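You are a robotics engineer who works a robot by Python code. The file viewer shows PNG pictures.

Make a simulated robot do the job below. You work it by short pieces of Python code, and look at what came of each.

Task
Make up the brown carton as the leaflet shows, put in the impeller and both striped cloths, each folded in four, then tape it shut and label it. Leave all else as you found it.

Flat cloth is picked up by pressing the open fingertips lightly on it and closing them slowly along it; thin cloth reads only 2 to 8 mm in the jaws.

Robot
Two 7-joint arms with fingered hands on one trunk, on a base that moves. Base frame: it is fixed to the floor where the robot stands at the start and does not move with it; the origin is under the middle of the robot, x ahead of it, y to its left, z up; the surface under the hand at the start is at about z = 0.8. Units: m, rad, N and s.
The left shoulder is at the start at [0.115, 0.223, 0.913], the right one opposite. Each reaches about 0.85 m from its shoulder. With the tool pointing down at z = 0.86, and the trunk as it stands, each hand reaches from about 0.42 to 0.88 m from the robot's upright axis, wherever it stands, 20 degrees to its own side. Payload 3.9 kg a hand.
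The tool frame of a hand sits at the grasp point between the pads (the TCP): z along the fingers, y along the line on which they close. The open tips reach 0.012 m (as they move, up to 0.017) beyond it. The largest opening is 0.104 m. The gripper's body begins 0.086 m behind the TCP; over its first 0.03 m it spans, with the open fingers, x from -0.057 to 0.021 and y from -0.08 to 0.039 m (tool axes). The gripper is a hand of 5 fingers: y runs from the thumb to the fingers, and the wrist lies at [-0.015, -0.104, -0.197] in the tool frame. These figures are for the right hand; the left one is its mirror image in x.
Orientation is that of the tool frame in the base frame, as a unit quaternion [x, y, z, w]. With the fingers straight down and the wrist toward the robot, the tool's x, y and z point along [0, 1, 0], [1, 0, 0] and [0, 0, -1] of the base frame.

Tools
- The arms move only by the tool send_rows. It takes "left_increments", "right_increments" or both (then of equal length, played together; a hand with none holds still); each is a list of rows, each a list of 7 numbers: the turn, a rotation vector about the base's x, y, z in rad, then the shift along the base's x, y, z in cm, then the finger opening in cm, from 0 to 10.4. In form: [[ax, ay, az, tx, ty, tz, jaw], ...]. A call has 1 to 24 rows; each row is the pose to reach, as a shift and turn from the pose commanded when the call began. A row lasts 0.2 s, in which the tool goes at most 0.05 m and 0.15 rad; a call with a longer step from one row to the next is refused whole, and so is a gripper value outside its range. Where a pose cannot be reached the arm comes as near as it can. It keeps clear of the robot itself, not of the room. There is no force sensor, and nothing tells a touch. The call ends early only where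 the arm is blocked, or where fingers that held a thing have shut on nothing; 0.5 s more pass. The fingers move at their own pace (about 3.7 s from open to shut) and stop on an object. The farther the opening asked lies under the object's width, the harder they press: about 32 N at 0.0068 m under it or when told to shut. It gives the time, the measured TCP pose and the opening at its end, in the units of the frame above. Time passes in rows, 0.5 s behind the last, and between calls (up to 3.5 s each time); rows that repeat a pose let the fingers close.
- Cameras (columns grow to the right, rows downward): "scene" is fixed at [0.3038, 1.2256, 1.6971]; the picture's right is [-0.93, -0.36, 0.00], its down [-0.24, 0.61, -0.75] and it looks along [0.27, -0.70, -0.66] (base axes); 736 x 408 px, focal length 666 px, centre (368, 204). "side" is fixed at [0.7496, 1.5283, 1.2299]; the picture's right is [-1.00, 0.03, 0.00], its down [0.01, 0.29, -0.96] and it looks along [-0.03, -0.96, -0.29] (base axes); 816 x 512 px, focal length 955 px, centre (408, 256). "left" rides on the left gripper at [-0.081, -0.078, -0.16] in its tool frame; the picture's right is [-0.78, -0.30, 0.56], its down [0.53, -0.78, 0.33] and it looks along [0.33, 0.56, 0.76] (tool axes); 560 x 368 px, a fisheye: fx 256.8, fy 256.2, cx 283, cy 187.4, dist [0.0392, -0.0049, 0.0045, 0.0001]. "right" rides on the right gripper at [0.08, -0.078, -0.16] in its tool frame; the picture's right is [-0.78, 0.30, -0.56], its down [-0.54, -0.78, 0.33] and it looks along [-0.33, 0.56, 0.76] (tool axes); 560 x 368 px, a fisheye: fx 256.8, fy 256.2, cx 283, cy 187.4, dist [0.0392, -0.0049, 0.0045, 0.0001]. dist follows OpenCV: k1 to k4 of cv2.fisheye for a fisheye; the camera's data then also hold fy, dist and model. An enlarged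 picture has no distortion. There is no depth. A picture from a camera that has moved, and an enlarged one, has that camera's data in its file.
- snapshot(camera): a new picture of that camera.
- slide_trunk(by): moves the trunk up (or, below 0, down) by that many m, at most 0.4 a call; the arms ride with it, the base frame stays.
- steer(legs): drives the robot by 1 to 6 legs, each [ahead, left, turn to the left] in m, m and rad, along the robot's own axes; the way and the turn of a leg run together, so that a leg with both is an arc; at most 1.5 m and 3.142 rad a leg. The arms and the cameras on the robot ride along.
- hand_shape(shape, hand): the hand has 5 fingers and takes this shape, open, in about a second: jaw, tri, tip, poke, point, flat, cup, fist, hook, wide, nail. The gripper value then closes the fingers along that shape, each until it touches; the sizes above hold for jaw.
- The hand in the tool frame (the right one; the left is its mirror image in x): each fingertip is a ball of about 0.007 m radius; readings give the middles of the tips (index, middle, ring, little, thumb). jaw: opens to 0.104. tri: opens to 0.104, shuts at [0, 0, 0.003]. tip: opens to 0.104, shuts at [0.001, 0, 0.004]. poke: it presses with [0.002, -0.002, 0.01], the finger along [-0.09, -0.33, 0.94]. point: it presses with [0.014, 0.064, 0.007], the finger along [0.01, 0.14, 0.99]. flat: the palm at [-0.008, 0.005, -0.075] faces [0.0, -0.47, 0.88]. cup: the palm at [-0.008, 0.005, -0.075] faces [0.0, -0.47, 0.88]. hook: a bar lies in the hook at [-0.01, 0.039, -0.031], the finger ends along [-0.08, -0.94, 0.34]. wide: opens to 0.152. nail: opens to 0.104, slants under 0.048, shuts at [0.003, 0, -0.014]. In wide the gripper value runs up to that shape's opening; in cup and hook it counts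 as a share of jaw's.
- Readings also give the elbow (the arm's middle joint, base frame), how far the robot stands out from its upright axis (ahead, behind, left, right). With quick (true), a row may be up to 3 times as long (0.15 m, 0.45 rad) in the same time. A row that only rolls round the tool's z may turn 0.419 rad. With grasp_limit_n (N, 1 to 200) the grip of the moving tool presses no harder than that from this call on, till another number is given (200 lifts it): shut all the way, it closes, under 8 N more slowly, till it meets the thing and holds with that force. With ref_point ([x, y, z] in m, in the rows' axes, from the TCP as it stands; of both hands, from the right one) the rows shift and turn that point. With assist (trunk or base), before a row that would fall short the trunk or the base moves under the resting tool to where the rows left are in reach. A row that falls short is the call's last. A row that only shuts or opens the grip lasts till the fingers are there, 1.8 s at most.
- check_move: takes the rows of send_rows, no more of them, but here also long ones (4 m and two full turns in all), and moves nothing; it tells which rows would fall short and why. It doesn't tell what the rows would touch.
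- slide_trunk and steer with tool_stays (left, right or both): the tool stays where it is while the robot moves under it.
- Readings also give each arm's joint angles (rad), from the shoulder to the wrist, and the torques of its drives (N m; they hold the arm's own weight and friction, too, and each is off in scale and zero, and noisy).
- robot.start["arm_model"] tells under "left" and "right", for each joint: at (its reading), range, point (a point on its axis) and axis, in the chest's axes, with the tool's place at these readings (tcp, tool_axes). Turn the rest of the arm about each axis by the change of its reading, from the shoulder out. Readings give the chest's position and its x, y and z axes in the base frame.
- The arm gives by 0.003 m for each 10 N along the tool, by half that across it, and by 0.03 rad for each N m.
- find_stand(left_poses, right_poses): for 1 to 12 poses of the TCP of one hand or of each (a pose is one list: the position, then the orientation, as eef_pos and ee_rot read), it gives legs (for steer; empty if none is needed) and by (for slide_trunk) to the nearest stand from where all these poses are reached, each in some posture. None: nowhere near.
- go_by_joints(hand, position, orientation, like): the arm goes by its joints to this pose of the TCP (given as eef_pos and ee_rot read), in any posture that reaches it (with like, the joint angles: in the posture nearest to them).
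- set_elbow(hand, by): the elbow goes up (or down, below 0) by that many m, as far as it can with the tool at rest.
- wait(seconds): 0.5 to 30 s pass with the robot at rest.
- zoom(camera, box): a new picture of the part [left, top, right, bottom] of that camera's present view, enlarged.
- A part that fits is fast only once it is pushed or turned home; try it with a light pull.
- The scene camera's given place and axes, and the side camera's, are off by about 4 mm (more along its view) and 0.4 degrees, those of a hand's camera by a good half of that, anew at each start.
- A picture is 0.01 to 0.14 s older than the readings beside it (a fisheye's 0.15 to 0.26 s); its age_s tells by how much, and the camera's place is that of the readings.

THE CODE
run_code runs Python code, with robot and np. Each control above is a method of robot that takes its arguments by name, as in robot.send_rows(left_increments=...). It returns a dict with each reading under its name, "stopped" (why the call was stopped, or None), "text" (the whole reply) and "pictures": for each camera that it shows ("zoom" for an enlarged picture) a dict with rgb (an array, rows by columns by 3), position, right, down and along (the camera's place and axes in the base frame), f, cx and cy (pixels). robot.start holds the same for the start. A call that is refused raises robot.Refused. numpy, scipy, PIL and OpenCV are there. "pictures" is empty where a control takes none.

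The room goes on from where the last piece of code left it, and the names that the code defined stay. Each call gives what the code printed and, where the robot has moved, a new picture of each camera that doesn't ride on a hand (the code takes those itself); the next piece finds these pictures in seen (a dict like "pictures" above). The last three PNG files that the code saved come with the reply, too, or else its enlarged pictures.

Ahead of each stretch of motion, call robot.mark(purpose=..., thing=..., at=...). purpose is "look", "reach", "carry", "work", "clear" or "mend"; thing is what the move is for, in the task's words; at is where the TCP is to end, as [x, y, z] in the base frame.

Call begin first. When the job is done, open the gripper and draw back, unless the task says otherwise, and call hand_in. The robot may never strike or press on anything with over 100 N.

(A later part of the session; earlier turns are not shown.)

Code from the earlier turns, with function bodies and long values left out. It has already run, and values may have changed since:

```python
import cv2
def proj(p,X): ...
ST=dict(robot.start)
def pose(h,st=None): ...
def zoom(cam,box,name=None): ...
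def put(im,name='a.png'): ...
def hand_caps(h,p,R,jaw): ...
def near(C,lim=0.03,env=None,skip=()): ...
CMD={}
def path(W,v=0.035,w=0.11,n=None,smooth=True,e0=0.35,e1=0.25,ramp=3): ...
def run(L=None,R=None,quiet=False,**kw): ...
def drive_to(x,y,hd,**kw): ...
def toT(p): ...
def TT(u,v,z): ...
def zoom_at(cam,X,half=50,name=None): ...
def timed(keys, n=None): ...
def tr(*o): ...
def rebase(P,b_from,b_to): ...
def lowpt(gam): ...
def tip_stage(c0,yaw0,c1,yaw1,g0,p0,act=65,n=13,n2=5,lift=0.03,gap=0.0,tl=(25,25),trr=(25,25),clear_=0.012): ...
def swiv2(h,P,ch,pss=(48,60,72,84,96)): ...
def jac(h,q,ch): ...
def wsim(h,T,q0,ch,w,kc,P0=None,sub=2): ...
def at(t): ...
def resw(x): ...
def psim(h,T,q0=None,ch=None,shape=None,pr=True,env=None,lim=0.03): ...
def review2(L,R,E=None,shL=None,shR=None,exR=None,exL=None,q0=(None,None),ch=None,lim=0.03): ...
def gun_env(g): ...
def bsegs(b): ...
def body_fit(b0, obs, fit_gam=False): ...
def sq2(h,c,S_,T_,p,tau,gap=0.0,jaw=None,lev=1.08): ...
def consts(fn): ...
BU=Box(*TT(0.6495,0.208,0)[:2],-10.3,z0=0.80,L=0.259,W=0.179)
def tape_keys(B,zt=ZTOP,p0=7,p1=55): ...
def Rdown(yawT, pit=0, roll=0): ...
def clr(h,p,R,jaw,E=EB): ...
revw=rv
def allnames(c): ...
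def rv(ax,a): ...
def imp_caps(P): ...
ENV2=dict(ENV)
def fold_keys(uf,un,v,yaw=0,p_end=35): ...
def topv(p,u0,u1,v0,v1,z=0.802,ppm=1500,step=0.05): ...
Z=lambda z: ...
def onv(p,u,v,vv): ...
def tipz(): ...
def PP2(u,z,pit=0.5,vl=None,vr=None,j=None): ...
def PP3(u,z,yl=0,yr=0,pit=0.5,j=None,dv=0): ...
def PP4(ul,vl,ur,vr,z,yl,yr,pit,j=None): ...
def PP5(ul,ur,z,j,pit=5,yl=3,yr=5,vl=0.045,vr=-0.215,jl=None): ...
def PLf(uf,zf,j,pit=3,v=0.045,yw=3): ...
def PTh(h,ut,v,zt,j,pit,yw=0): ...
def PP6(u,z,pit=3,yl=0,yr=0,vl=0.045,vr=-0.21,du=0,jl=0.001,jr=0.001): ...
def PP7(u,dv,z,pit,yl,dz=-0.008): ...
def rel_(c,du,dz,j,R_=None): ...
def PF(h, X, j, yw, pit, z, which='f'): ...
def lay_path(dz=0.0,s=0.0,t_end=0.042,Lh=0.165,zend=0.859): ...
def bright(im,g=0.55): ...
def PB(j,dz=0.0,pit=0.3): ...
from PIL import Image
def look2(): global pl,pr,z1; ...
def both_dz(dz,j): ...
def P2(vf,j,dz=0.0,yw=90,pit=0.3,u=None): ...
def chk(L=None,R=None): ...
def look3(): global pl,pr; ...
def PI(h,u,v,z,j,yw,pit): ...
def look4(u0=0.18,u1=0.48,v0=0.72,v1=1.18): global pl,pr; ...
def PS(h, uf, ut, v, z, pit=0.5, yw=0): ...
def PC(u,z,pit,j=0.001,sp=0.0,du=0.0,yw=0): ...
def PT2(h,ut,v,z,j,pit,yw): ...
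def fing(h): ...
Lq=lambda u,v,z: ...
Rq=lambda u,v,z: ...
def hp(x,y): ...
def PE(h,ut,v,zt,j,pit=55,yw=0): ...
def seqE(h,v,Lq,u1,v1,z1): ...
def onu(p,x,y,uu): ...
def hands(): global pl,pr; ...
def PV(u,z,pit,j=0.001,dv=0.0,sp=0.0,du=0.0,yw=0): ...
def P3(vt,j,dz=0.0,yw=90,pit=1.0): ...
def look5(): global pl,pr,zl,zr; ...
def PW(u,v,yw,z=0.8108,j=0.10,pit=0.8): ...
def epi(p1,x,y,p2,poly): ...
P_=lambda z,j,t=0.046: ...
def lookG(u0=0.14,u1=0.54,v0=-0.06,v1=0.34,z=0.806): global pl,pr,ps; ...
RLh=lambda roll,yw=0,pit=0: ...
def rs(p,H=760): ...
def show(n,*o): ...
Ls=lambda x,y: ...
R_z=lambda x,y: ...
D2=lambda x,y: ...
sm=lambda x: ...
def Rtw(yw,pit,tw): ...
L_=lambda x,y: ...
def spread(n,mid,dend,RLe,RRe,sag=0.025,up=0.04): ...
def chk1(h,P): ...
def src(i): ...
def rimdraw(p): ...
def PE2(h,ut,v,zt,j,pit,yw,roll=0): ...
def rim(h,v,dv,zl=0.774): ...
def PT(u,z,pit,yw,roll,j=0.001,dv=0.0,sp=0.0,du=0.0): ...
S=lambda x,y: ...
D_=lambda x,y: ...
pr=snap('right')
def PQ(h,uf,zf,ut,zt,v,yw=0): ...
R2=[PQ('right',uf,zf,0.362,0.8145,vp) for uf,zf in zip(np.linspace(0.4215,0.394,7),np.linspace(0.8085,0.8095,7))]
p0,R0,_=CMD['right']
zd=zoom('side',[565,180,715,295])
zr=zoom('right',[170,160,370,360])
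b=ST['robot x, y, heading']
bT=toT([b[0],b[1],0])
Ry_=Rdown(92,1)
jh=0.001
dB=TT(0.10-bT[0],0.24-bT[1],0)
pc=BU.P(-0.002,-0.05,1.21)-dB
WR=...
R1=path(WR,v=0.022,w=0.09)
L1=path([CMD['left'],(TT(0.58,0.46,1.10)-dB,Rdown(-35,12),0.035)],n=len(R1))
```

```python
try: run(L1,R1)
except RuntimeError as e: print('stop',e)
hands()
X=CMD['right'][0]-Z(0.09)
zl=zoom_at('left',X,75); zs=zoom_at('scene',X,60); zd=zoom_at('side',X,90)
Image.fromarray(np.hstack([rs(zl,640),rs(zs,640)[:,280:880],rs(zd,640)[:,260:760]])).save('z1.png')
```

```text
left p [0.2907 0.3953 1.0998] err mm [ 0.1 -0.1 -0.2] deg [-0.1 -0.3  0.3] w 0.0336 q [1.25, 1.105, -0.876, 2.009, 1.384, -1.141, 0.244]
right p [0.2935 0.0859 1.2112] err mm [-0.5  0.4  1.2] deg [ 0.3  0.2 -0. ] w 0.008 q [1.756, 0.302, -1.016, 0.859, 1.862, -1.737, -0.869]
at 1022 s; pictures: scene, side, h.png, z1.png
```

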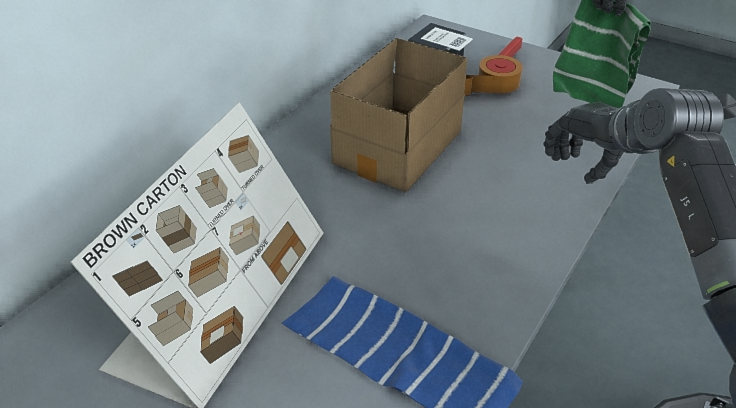

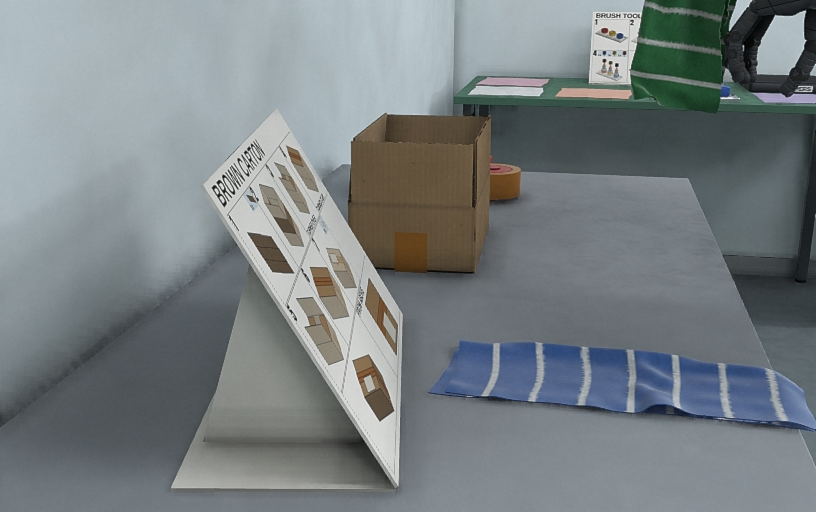

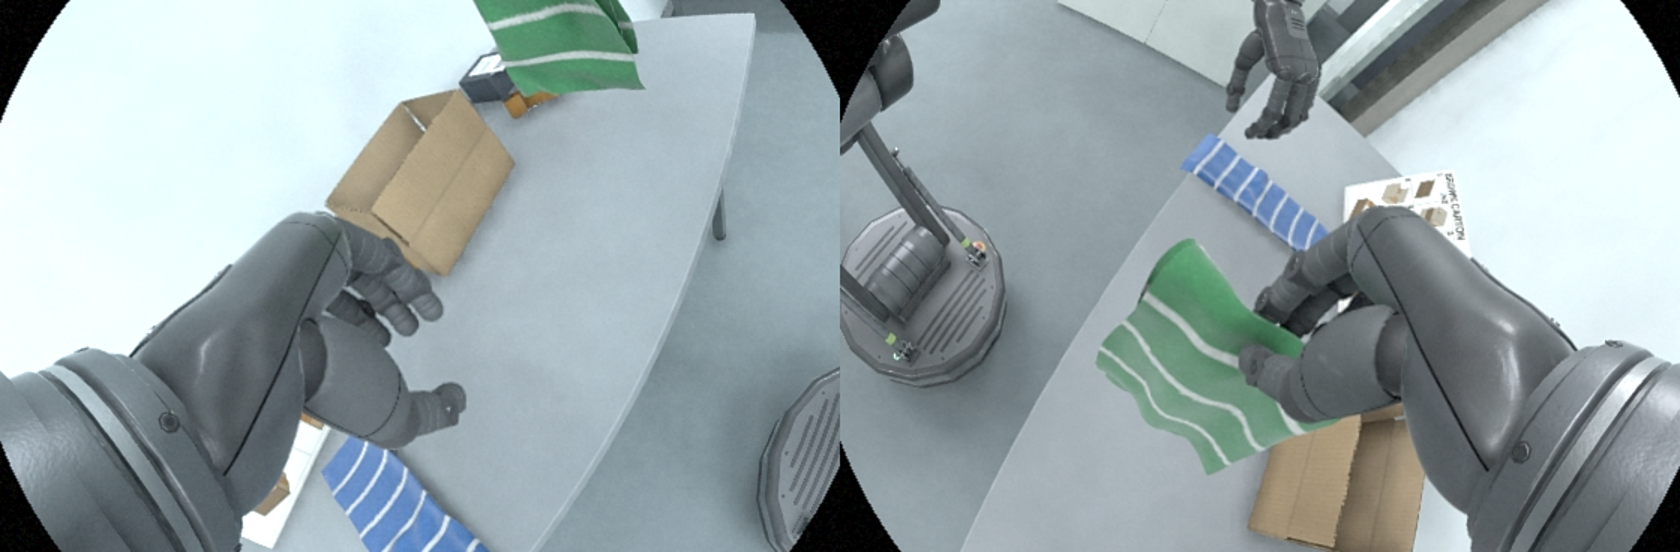

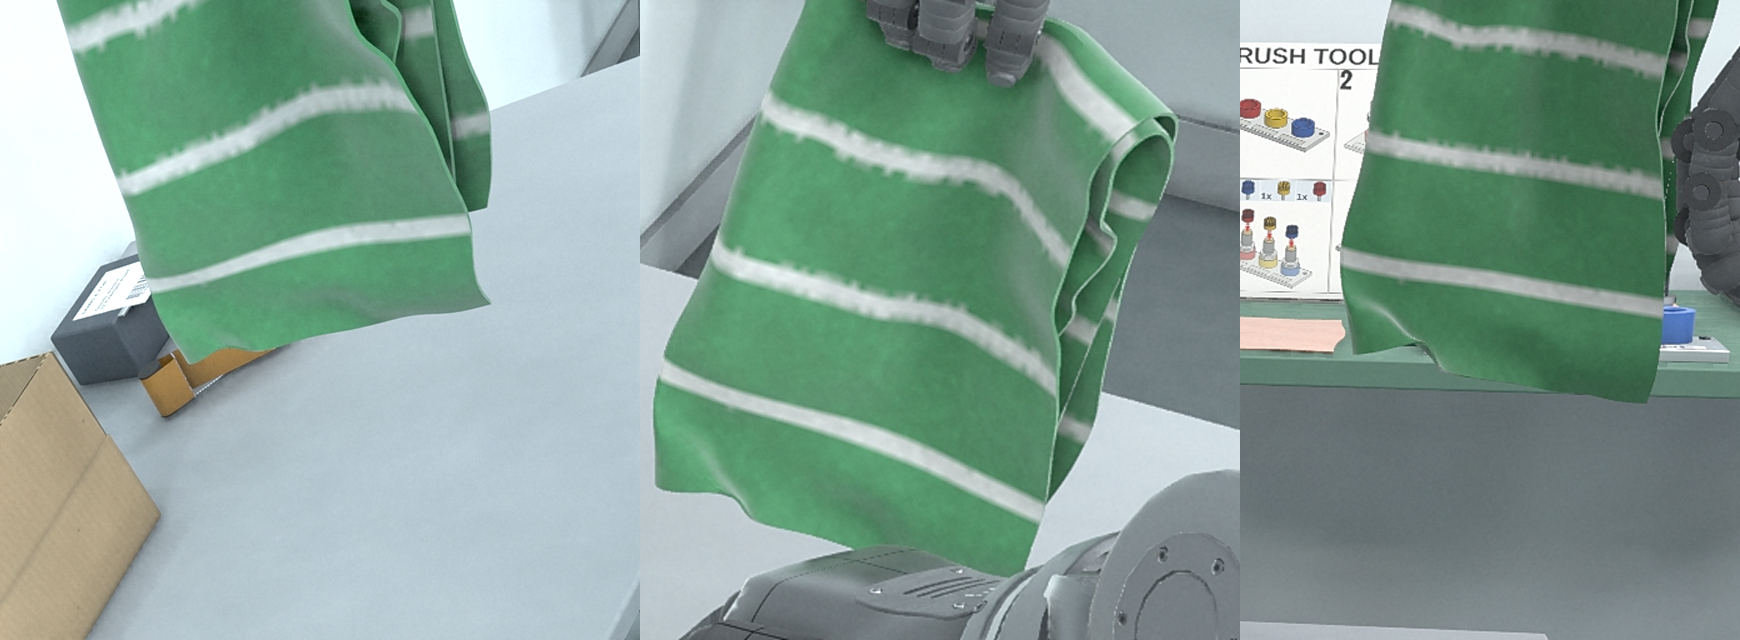

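```python
S=lambda x,y:(zs,(x-640+280)*408/640,y*408/640); D_=lambda x,y:(zd,(x-1240+260)*512/640,y*512/640); L_=lambda x,y:(zl,x*560/640,y*560/640)
tc=toT(pose('right')[0]); print(tc)
for nme,o in (('near bottom',(L_(490,303),D_(1650,402))),('far bottom',(L_(190,362),D_(1353,353),S(660,488))),('near stripe1',(L_(468,222),S(1043,512),D_(1662,305))),('far stripe1',(L_(150,288),S(664,370),D_(1343,258))),('near back corner',(L_(487,208),(pr,(1097-840)/1.5,362/1.5)))):
    X=show(nme,*o); print('   rel',np.round(toT(X)-tc,3))
print('right cam far corner',onu(pr,(1207-840)/1.5,474/1.5,0.335))
```

```text
[0.2685 0.1465 1.2112]
near bottom [0.2167 0.148  1.0183] [np.float64(3.0), np.float64(2.6)]
   rel [-0.052  0.002 -0.193]
far bottom [0.3402 0.1757 1.0381] [np.float64(0.9), np.float64(2.1), np.float64(2.8)]
   rel [ 0.072  0.029 -0.173]
near stripe1 [0.2157 0.1553 1.059 ] [np.float64(0.8), np.float64(0.6), np.float64(0.2)]
   rel [-0.053  0.009 -0.152]
far stripe1 [0.3479 0.1689 1.0775] [np.float64(0.2), np.float64(0.5), np.float64(0.9)]
   rel [ 0.079  0.022 -0.134]
near back corner [0.2166 0.138  1.0519] [np.float64(2.5), np.float64(0.6)]
   rel [-0.052 -0.008 -0.159]
right cam far corner [0.335 0.096 1.068]
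at 1022 s; pictures: none, as the robot has not moved
```

```python
b=TT(0.10,0.24,0); drive_to(b[0],b[1],-12.3)
print(toT(pose('right')[0]),BU.inv(pose('right')[0]),toT(pose('left')[0]),ST['right_width'],CMD['right'][2],CMD['left'][2])
hands()
def boxdraw(p,B=None,zt=0.993):
    B=B or BU; im=bright(np.asarray(p['rgb']),0.7).astype(np.uint8).copy()
    for z in (zt,0.902):
        c=[B.P(s,t,z) for s,t in ((-0.0875,-0.1275),(0.0875,-0.1275),(0.0875,0.1275),(-0.0875,0.1275),(-0.0875,-0.1275))]
        for a,b_ in zip(c,c[1:]):
            for q in proj(p,np.linspace(a,b_,14)): cv2.circle(im,(int(q[0]),int(q[1])),1,(255,0,0) if z==zt else (0,0,255),-1)
    return im
zl=zoom_at('left',BU.P(0,0,0.95),95); Image.fromarray(boxdraw(zl)).resize((800,800)).save('z1.png')
```

```text
base [0.1477, 0.2084, -0.219] None
[0.6514 0.1519 1.2102] [-0.0001 -0.0562  1.2102] [0.5857 0.4544 1.0996] 0.008 0.001 0.035
at 1028 s; pictures: scene, side, h.png, z1.png
```

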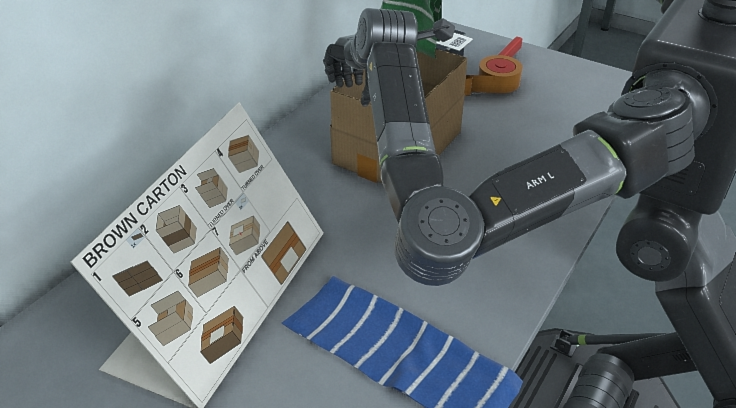

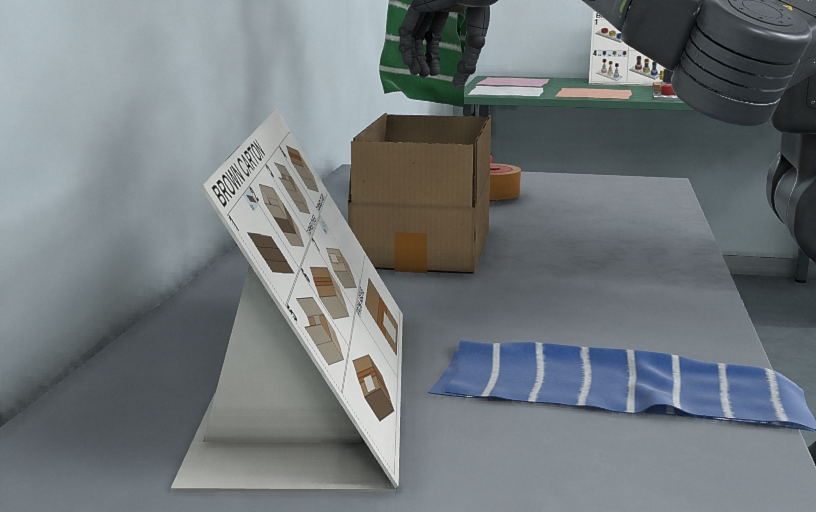

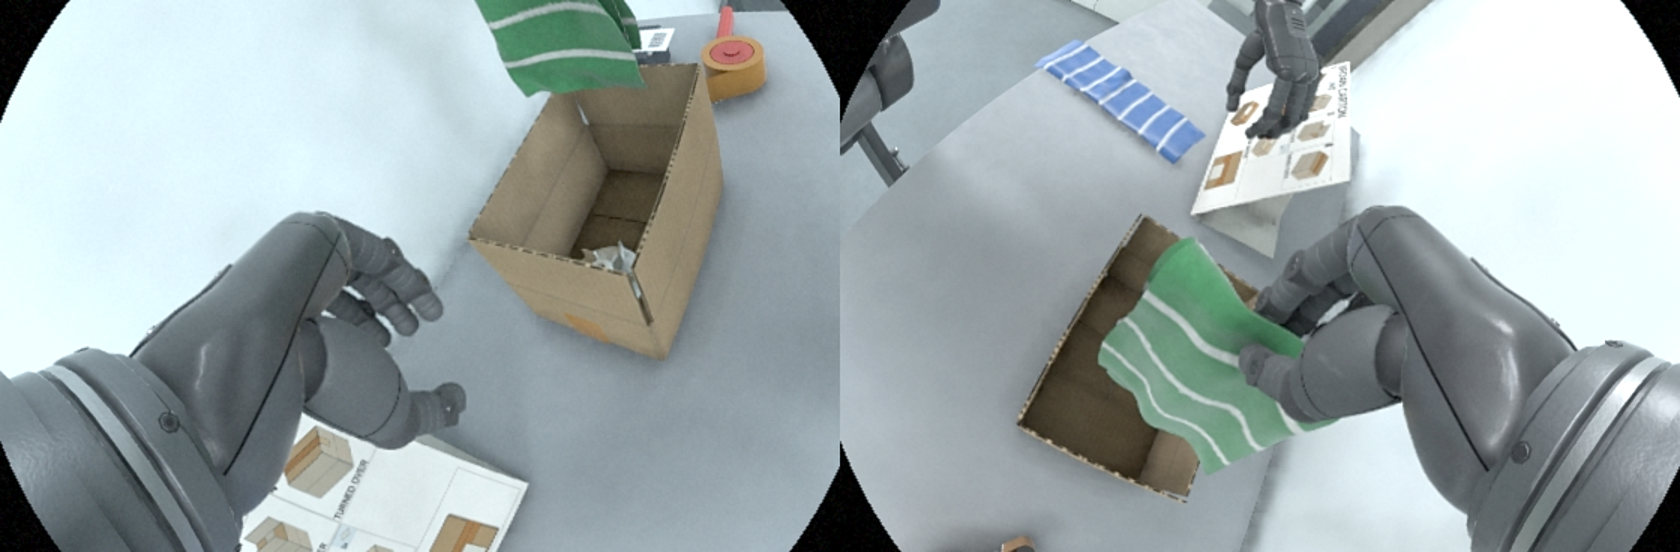

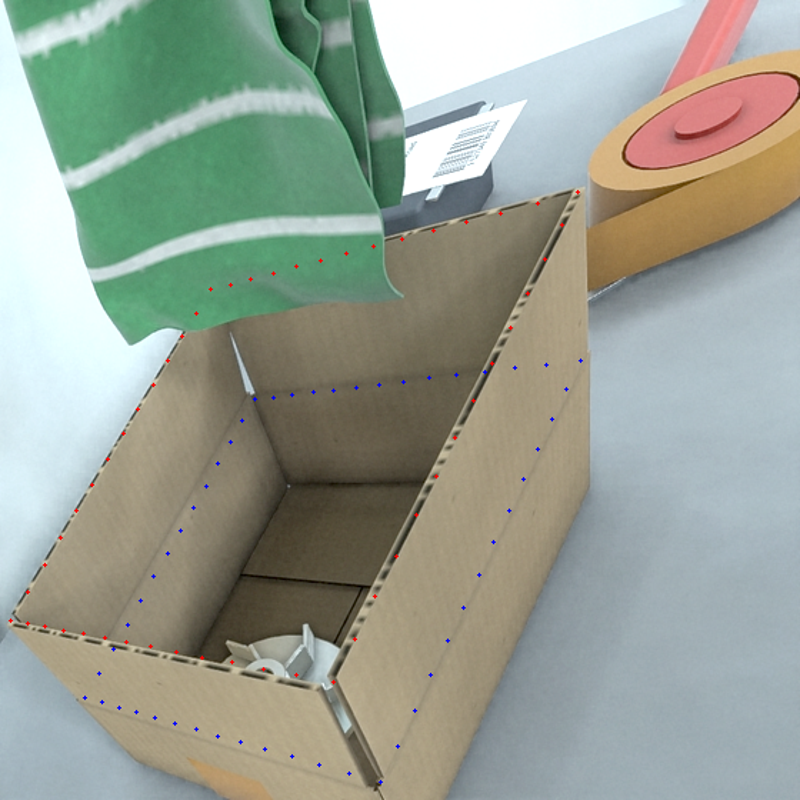

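```python
Ry_=Rdown(94,1); s_=-0.008
Wa=[(BU.P(s_,t,z),Ry_,jh) for t,z in ((-0.052,1.16),(-0.054,1.09),(-0.072,1.042),(-0.102,1.017))]
Wb=[(BU.P(s_,t,z),Ry_,jh) for t,z in ((-0.098,1.003),(-0.075,0.981),(-0.03,0.943),(0.02,0.899),(0.066,0.863))]
Ra=path([CMD['right']]+Wa,v=0.02); Rb=path([Wa[-1]]+Wb,v=0.014); print(len(Ra),len(Rb))
_=revw(None,Ra+Rb,ENV2)
for P in Rb[::3]+[Rb[-1],(Rb[-1][0],Ry_,0.02),(Rb[-1][0],Ry_,0.03)]:
    print(np.round(BU.inv(P[0]),3),P[2],near(hand_caps('right',*P),0.03,ENV2))
```

```text
14 20
right n 34 ikerr 0.0000 margin 0.28 (J6 row 0) elbow z min 1.068 q [ 1.18  0.15 -1.18  0.94  1.61 -1.2  -1.04] {}
 arms 0.185 row 33 chest 0.241 steps None [0.019, 0.017]
  table [('L', 0.274, 0), ('R', 0.052, 33)]
  near: N:R 0.017@33, wL:R 0.013@33, L:R 0.013@33, R:R 0.016@15
[-0.008 -0.101  1.012] 0.001 {'R': 0.019}
[-0.008 -0.083  0.988] 0.001 {'R': 0.026}
[-0.008 -0.052  0.962] 0.001 {}
[-0.008 -0.022  0.936] 0.001 {}
[-0.008  0.008  0.909] 0.001 {}
[-0.008  0.039  0.883] 0.001 {}
[-0.008  0.063  0.865] 0.001 {'N': 0.019, 'wL': 0.016, 'L': 0.016}
[-0.008  0.066  0.863] 0.001 {'N': 0.017, 'wL': 0.013, 'L': 0.013}
[-0.008  0.066  0.863] 0.02 {'N': 0.017, 'wL': 0.006, 'L': 0.006}
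[-0.008  0.066  0.863] 0.03 {'N': 0.017, 'wL': 0.004, 'L': 0.002}
at 1028 s; pictures: none, as the robot has not moved
```

```python
robot.mark(purpose='carry',thing='green striped cloth',at=BU.P(s_,0.066,0.863).tolist())
try: run(None,Ra)
except RuntimeError as e: print('stop',e)
zl=zoom_at('left',BU.P(0,-0.08,0.90),60); zr=zoom_at('right',BU.P(-0.02,-0.10,0.90),95)
Image.fromarray(np.hstack([rs(zl),rs(zr)])).save('z1.png')
```

```text
left p [0.6683 0.319  1.1001] err mm [-0.8 -0.2  0.5] deg [ 0.  -0.1  0. ] w 0.0336 q [1.251, 1.103, -0.876, 2.005, 1.386, -1.143, 0.243]
right p [ 0.6516 -0.0344  1.0174] err mm [-1.2 -0.3  0.4] deg [-0.1 -0.3 -0.1] w 0.008 q [1.36, 0.524, -1.035, 1.18, 1.785, -1.524, -1.026]
at 1032 s; pictures: scene, side, z1.png
```

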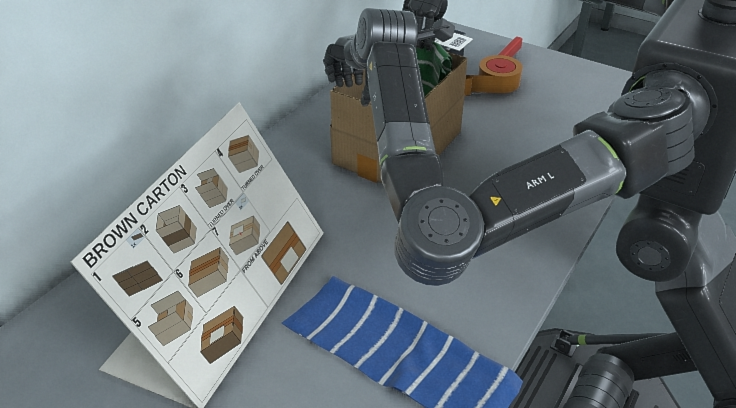

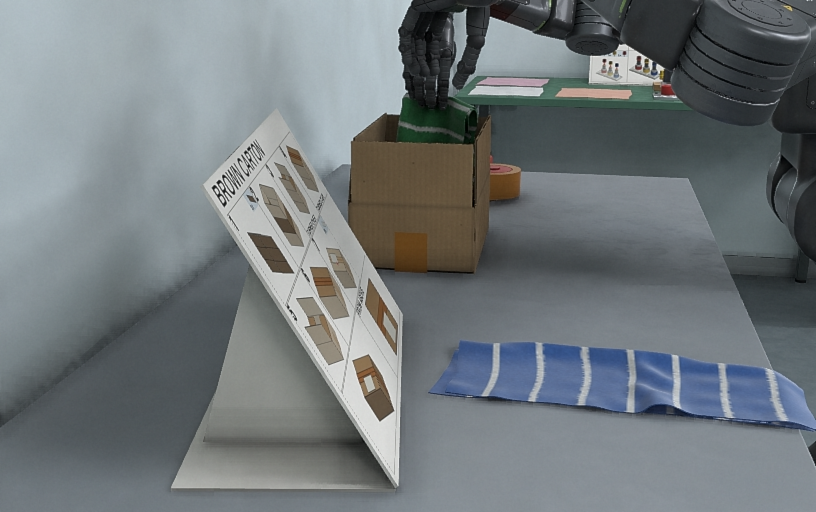

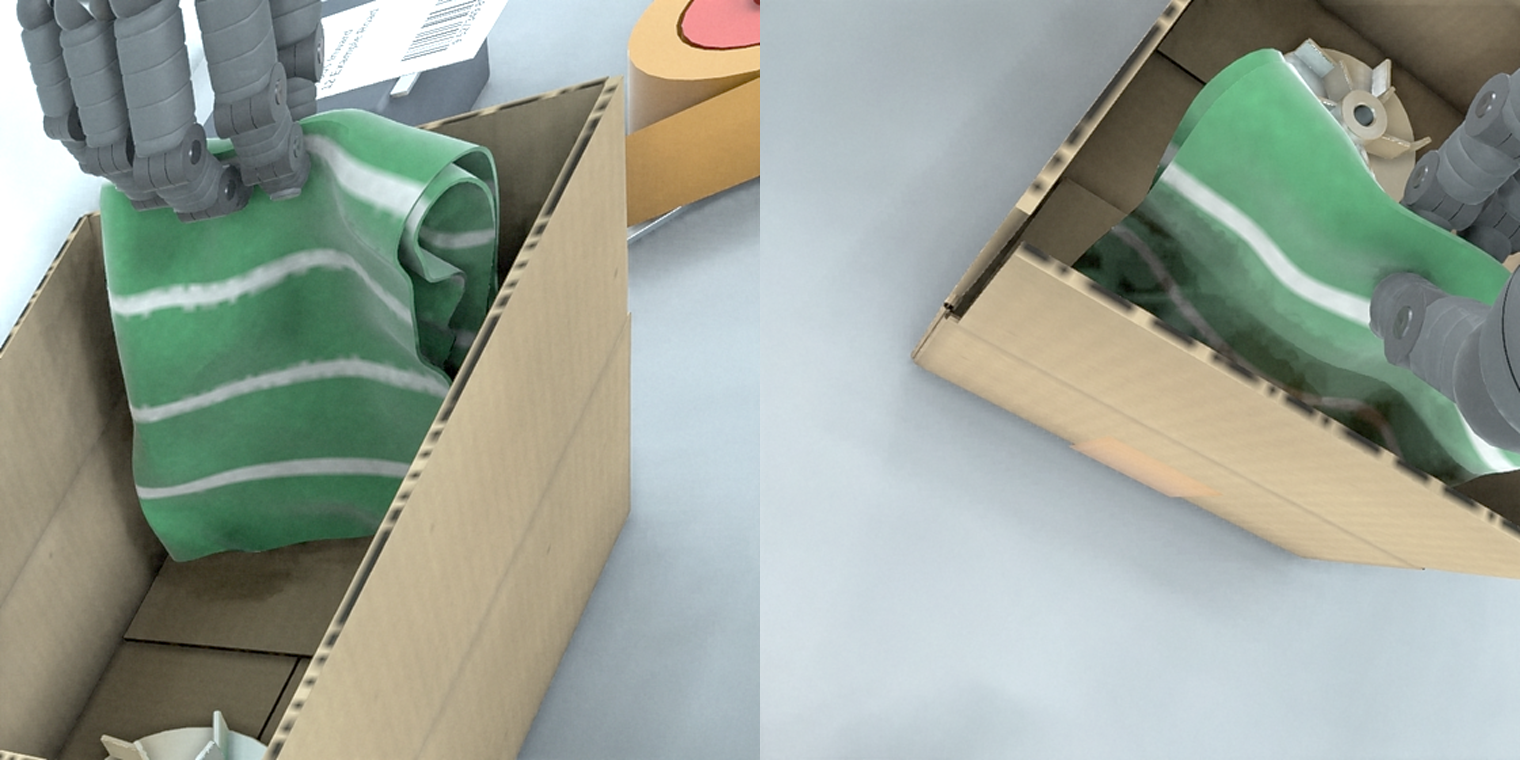

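```python
Wb=[(BU.P(s_,t,z),Ry_,jh) for t,z in ((-0.098,1.003),(-0.073,0.982),(-0.045,0.959),(-0.022,0.94))]
Rb=path([CMD['right']]+Wb,v=0.014)
try: run(None,Rb)
except RuntimeError as e: print('stop',e)
zl=zoom_at('left',BU.P(0,-0.04,0.86),55); zr=zoom_at('right',BU.P(-0.0,-0.06,0.86),100)
Image.fromarray(np.hstack([rs(zl),rs(zr)])).save('z1.png')
```

```text
left p [0.6683 0.3194 1.1001] err mm [-0.8  0.2  0.5] deg [ 0.  -0.1  0. ] w 0.0336 q [1.25, 1.103, -0.878, 2.007, 1.384, -1.14, 0.243]
right p [0.6654 0.0443 0.9401] err mm [-1.7 -0.3  0.1] deg [-0.2 -0.3  0. ] w 0.008 q [1.251, 0.38, -1.108, 1.159, 1.688, -1.349, -0.997]
at 1035 s; pictures: scene, side, z1.png
```

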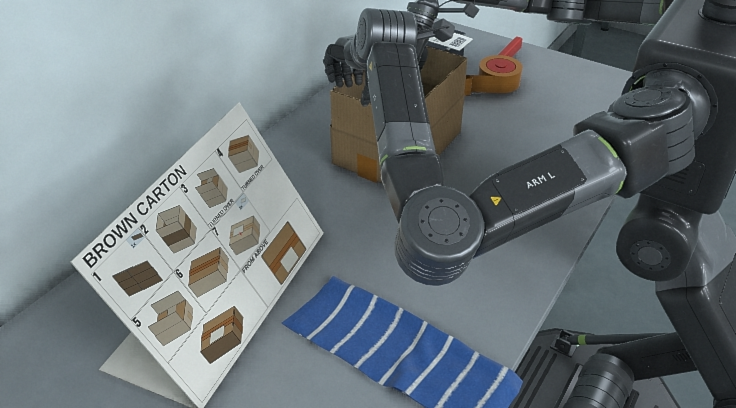

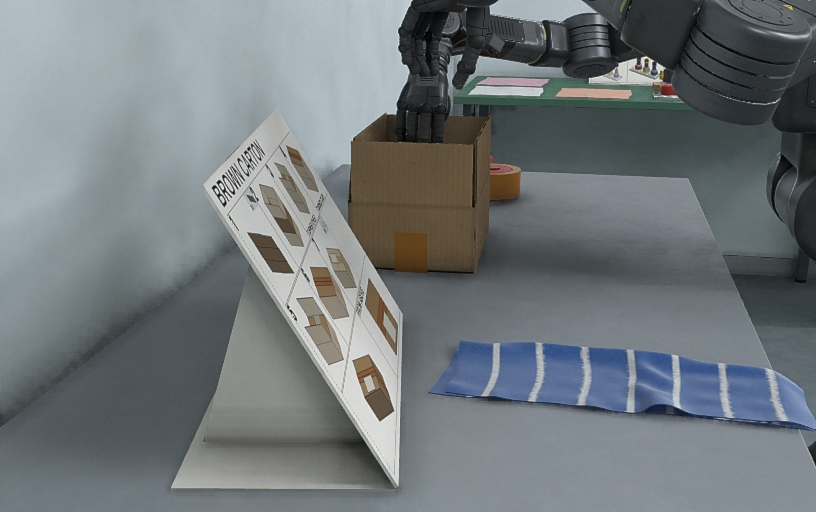

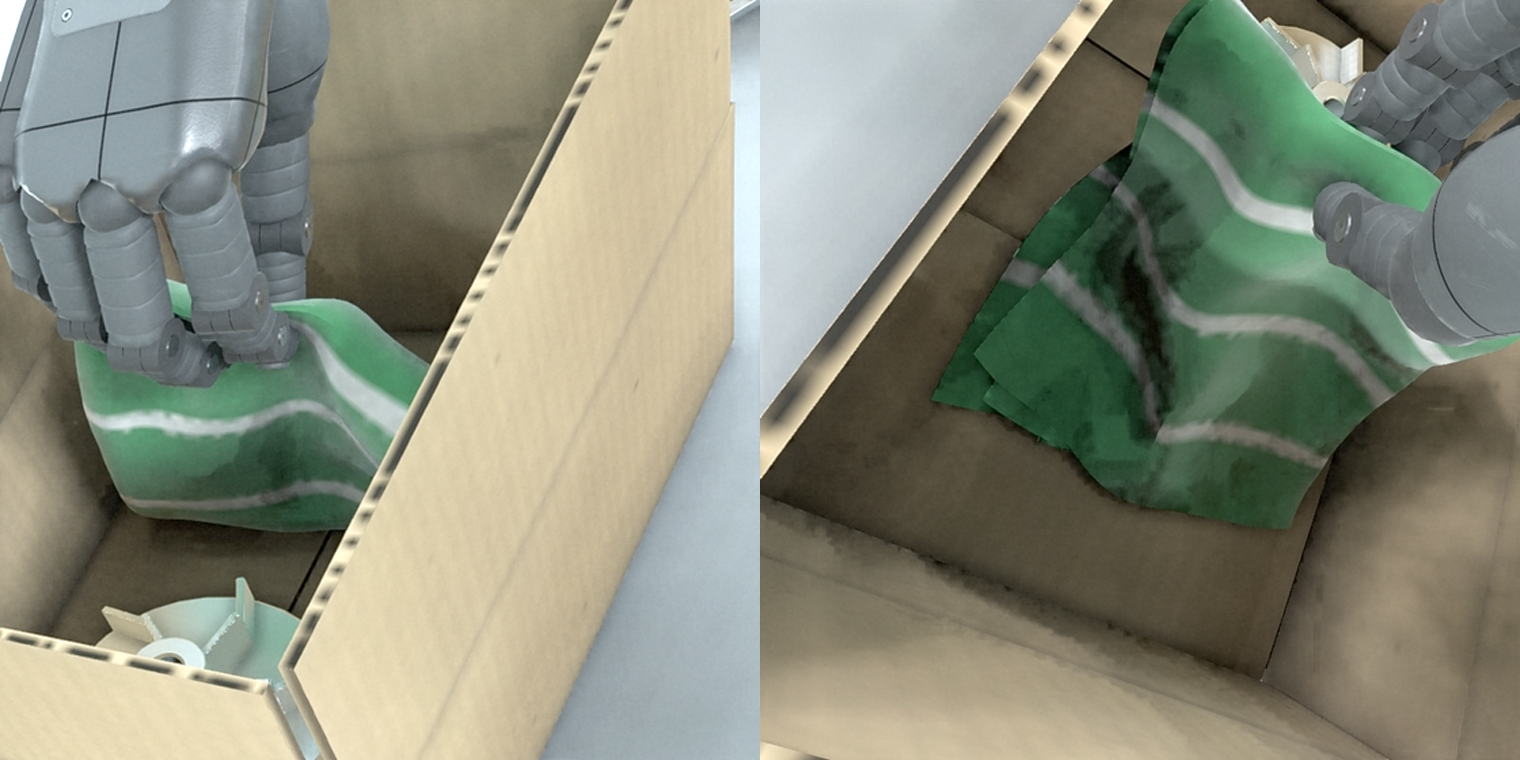

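```python
Wb=[(BU.P(s_,t,z),Ry_,jh) for t,z in ((0.005,0.918),(0.036,0.89),(0.068,0.861))]
Rb=path([CMD['right']]+Wb,v=0.014)
try: run(None,Rb)
except RuntimeError as e: print('stop',e)
zl=zoom_at('left',BU.P(0,0.0,0.86),55); zr=zoom('right',[130,130,400,368])
Image.fromarray(np.hstack([rs(zl),rs(zr)])).save('z1.png'); hands()
```

```text
left p [0.6683 0.3193 1.1   ] err mm [-0.8  0.1  0.4] deg [ 0.  -0.1  0. ] w 0.0336 q [1.25, 1.103, -0.878, 2.007, 1.382, -1.141, 0.244]
right p [0.6817 0.133  0.8613] err mm [-1.5 -0.2  0.3] deg [-0.2 -0.4  0. ] w 0.008 q [1.176, 0.154, -1.189, 0.962, 1.606, -1.183, -1.031]
at 1038 s; pictures: scene, side, z1.png, h.png
```

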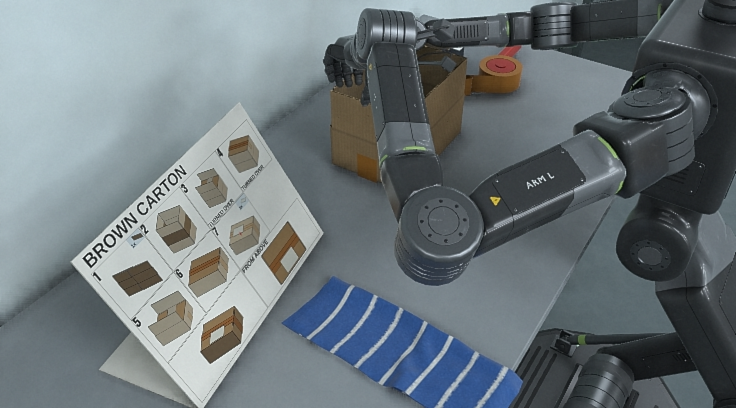

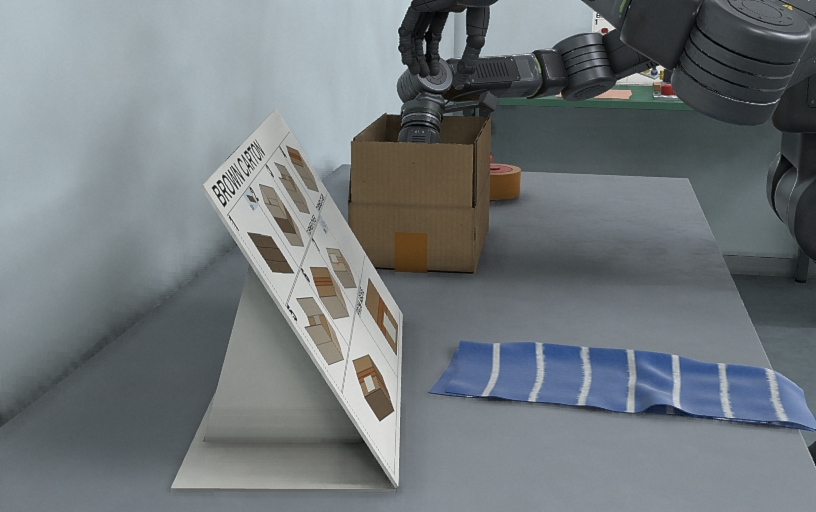

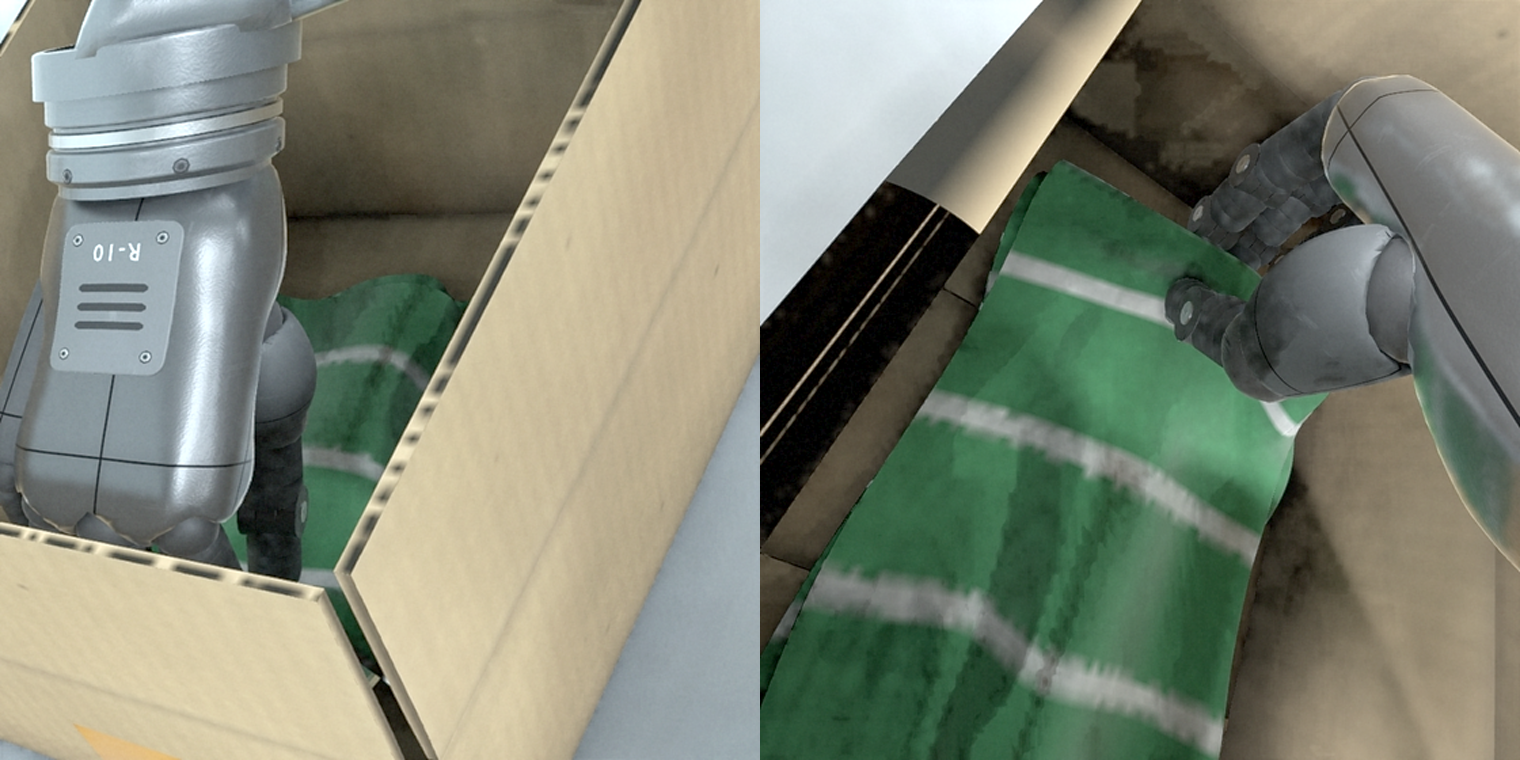

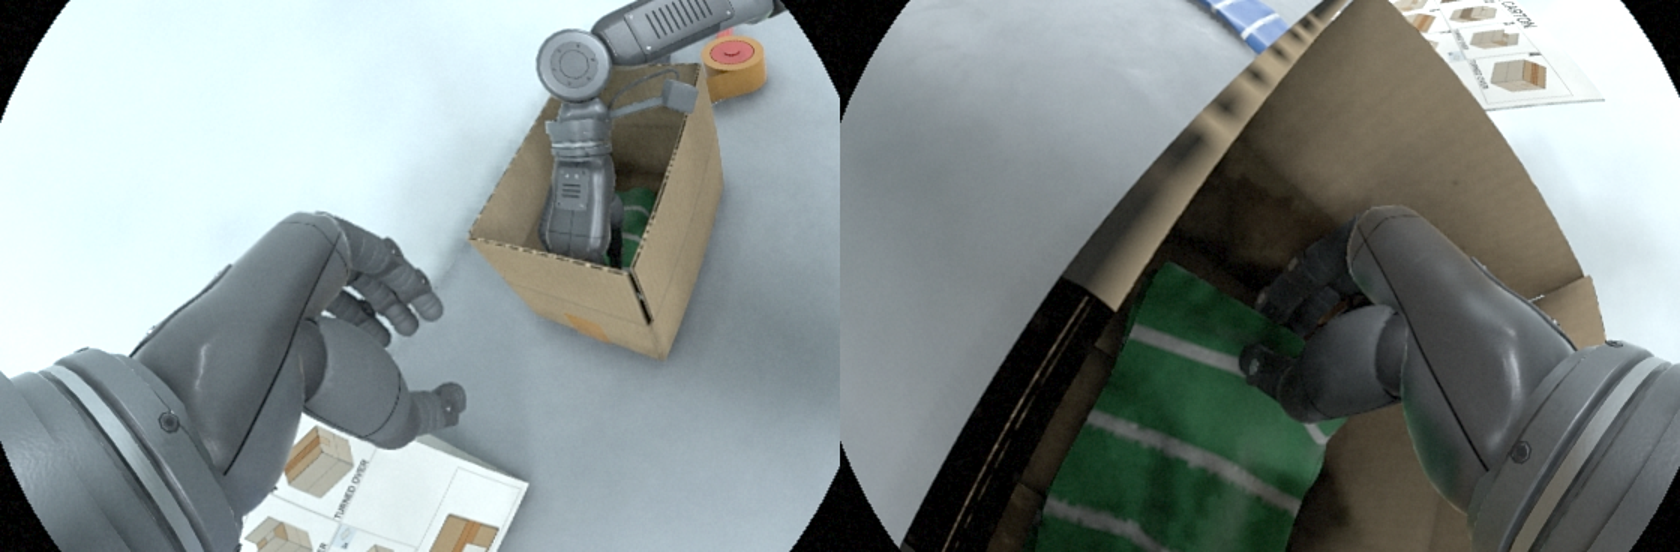

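```python
robot.mark(purpose='clear',thing='green striped cloth',at=BU.P(0,0.0,1.03).tolist())
R1=timed([(0,CMD['right']),(3,(BU.P(s_,0.066,0.862),Ry_,0.018)),(5,(BU.P(s_,0.063,0.866),Ry_,0.029)),(8,(BU.P(s_,0.062,0.895),Ry_,0.03)),(15,(BU.P(0.0,0.02,1.03),Ry_,0.035))])
_=revw(None,R1,ENV2)
try: run(None,R1)
except RuntimeError as e: print('stop',e)
zl=zoom_at('left',BU.P(0,0.0,0.86),55); zr=zoom_at('right',BU.P(0,0.0,0.83),80)
Image.fromarray(np.hstack([rs(zl),rs(zr)])).save('z1.png')
```

```text
right n 15 ikerr 0.0000 margin 0.54 (J2 row 0) elbow z min 1.068 q [ 1.41  0.25 -1.06  1.05  1.7  -1.46 -0.9 ] {}
 arms 0.149 row 10 chest 0.241 steps None [0.027, 0.0]
  table [('L', 0.275, 0), ('R', 0.05, 0)]
  near: N:R 0.015@0, wL:R 0.007@2, L:R 0.006@4, R:R 0.030@1
left p [0.6683 0.3194 1.1   ] err mm [-0.8  0.2  0.4] deg [ 0.  -0.1  0. ] w 0.0336 q [1.25, 1.103, -0.878, 2.007, 1.384, -1.143, 0.243]
right p [0.6813 0.0843 1.0302] err mm [-1.2 -0.2  0.2] deg [-0.2 -0.3 -0.1] w 0.0336 q [1.419, 0.267, -1.084, 1.087, 1.71, -1.442, -0.88]
at 1042 s; pictures: scene, side, z1.png
```

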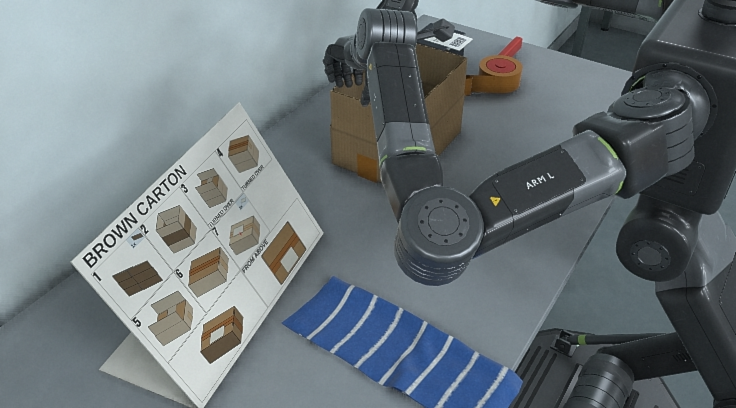

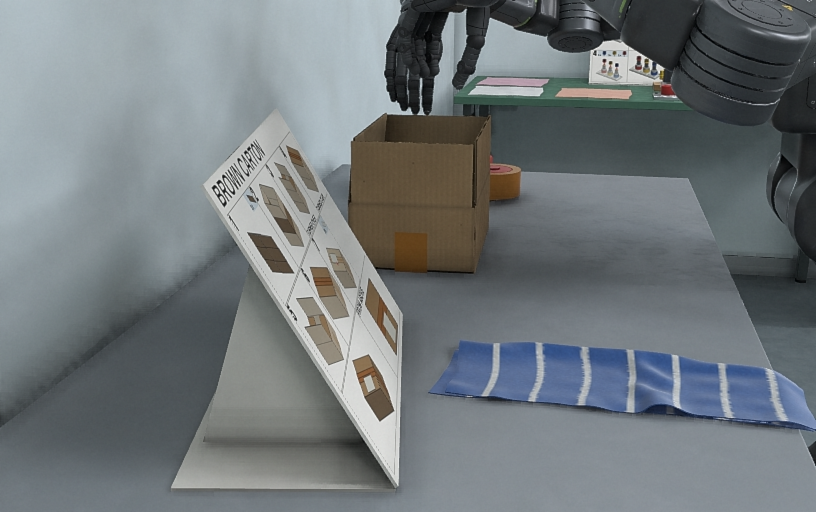

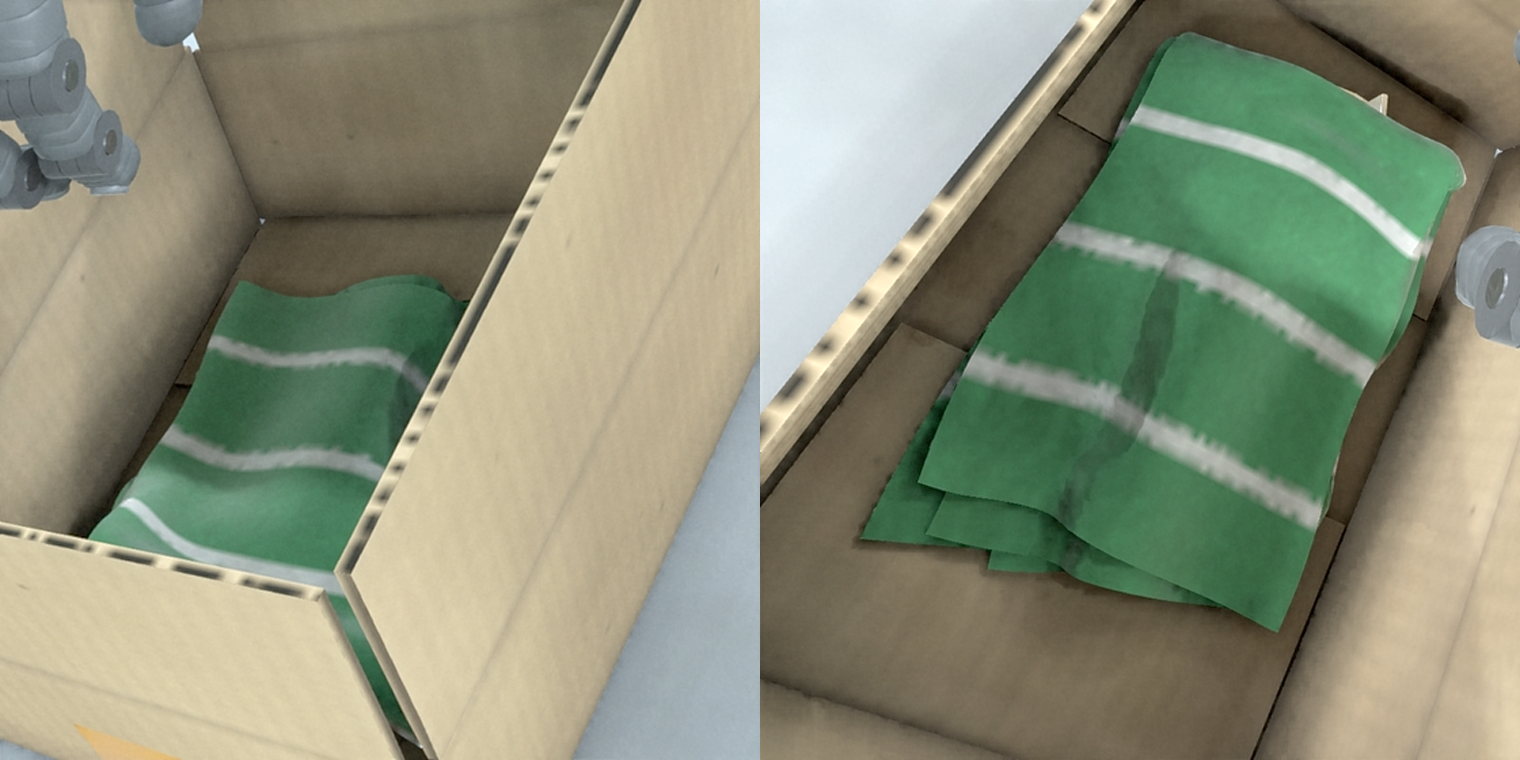

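```python
L_=lambda x,y:(zl,x*560/760,y*560/760); R_z=lambda x,y:(zr,(x-760)*560/760,y*560/760)
for nme,a,b in (('far corner',(240,282),(1280,631)),('far s1',(212,343),(1318,517)),('far s2',(165,437),(1372,373)),('far s3',(127,501),(1415,247))):
    print(nme,np.round(BU.inv(tr(L_(*a),R_z(*b))),3))
robot.mark(purpose='reach',thing='blue striped cloth',at=TT(0.177,0.688,0.806).tolist())
b=TT(-0.283,0.688,0); drive_to(b[0],b[1],-12.3)
print(toT(pose('right')[0]),toT(pose('left')[0]))
lookG(0.12,0.60,0.54,0.84,0.804)
```

```text
far corner [ 0.074 -0.083  0.827]
far s1 [ 0.069 -0.048  0.831]
far s2 [0.064 0.001 0.837]
far s3 [0.05  0.044 0.86 ]
base [-0.1299, 0.7331, -0.197] None
[0.2646 0.693  1.03  ] [0.1966 0.9183 1.1002]
at 1046 s; pictures: scene, side, a.png
```

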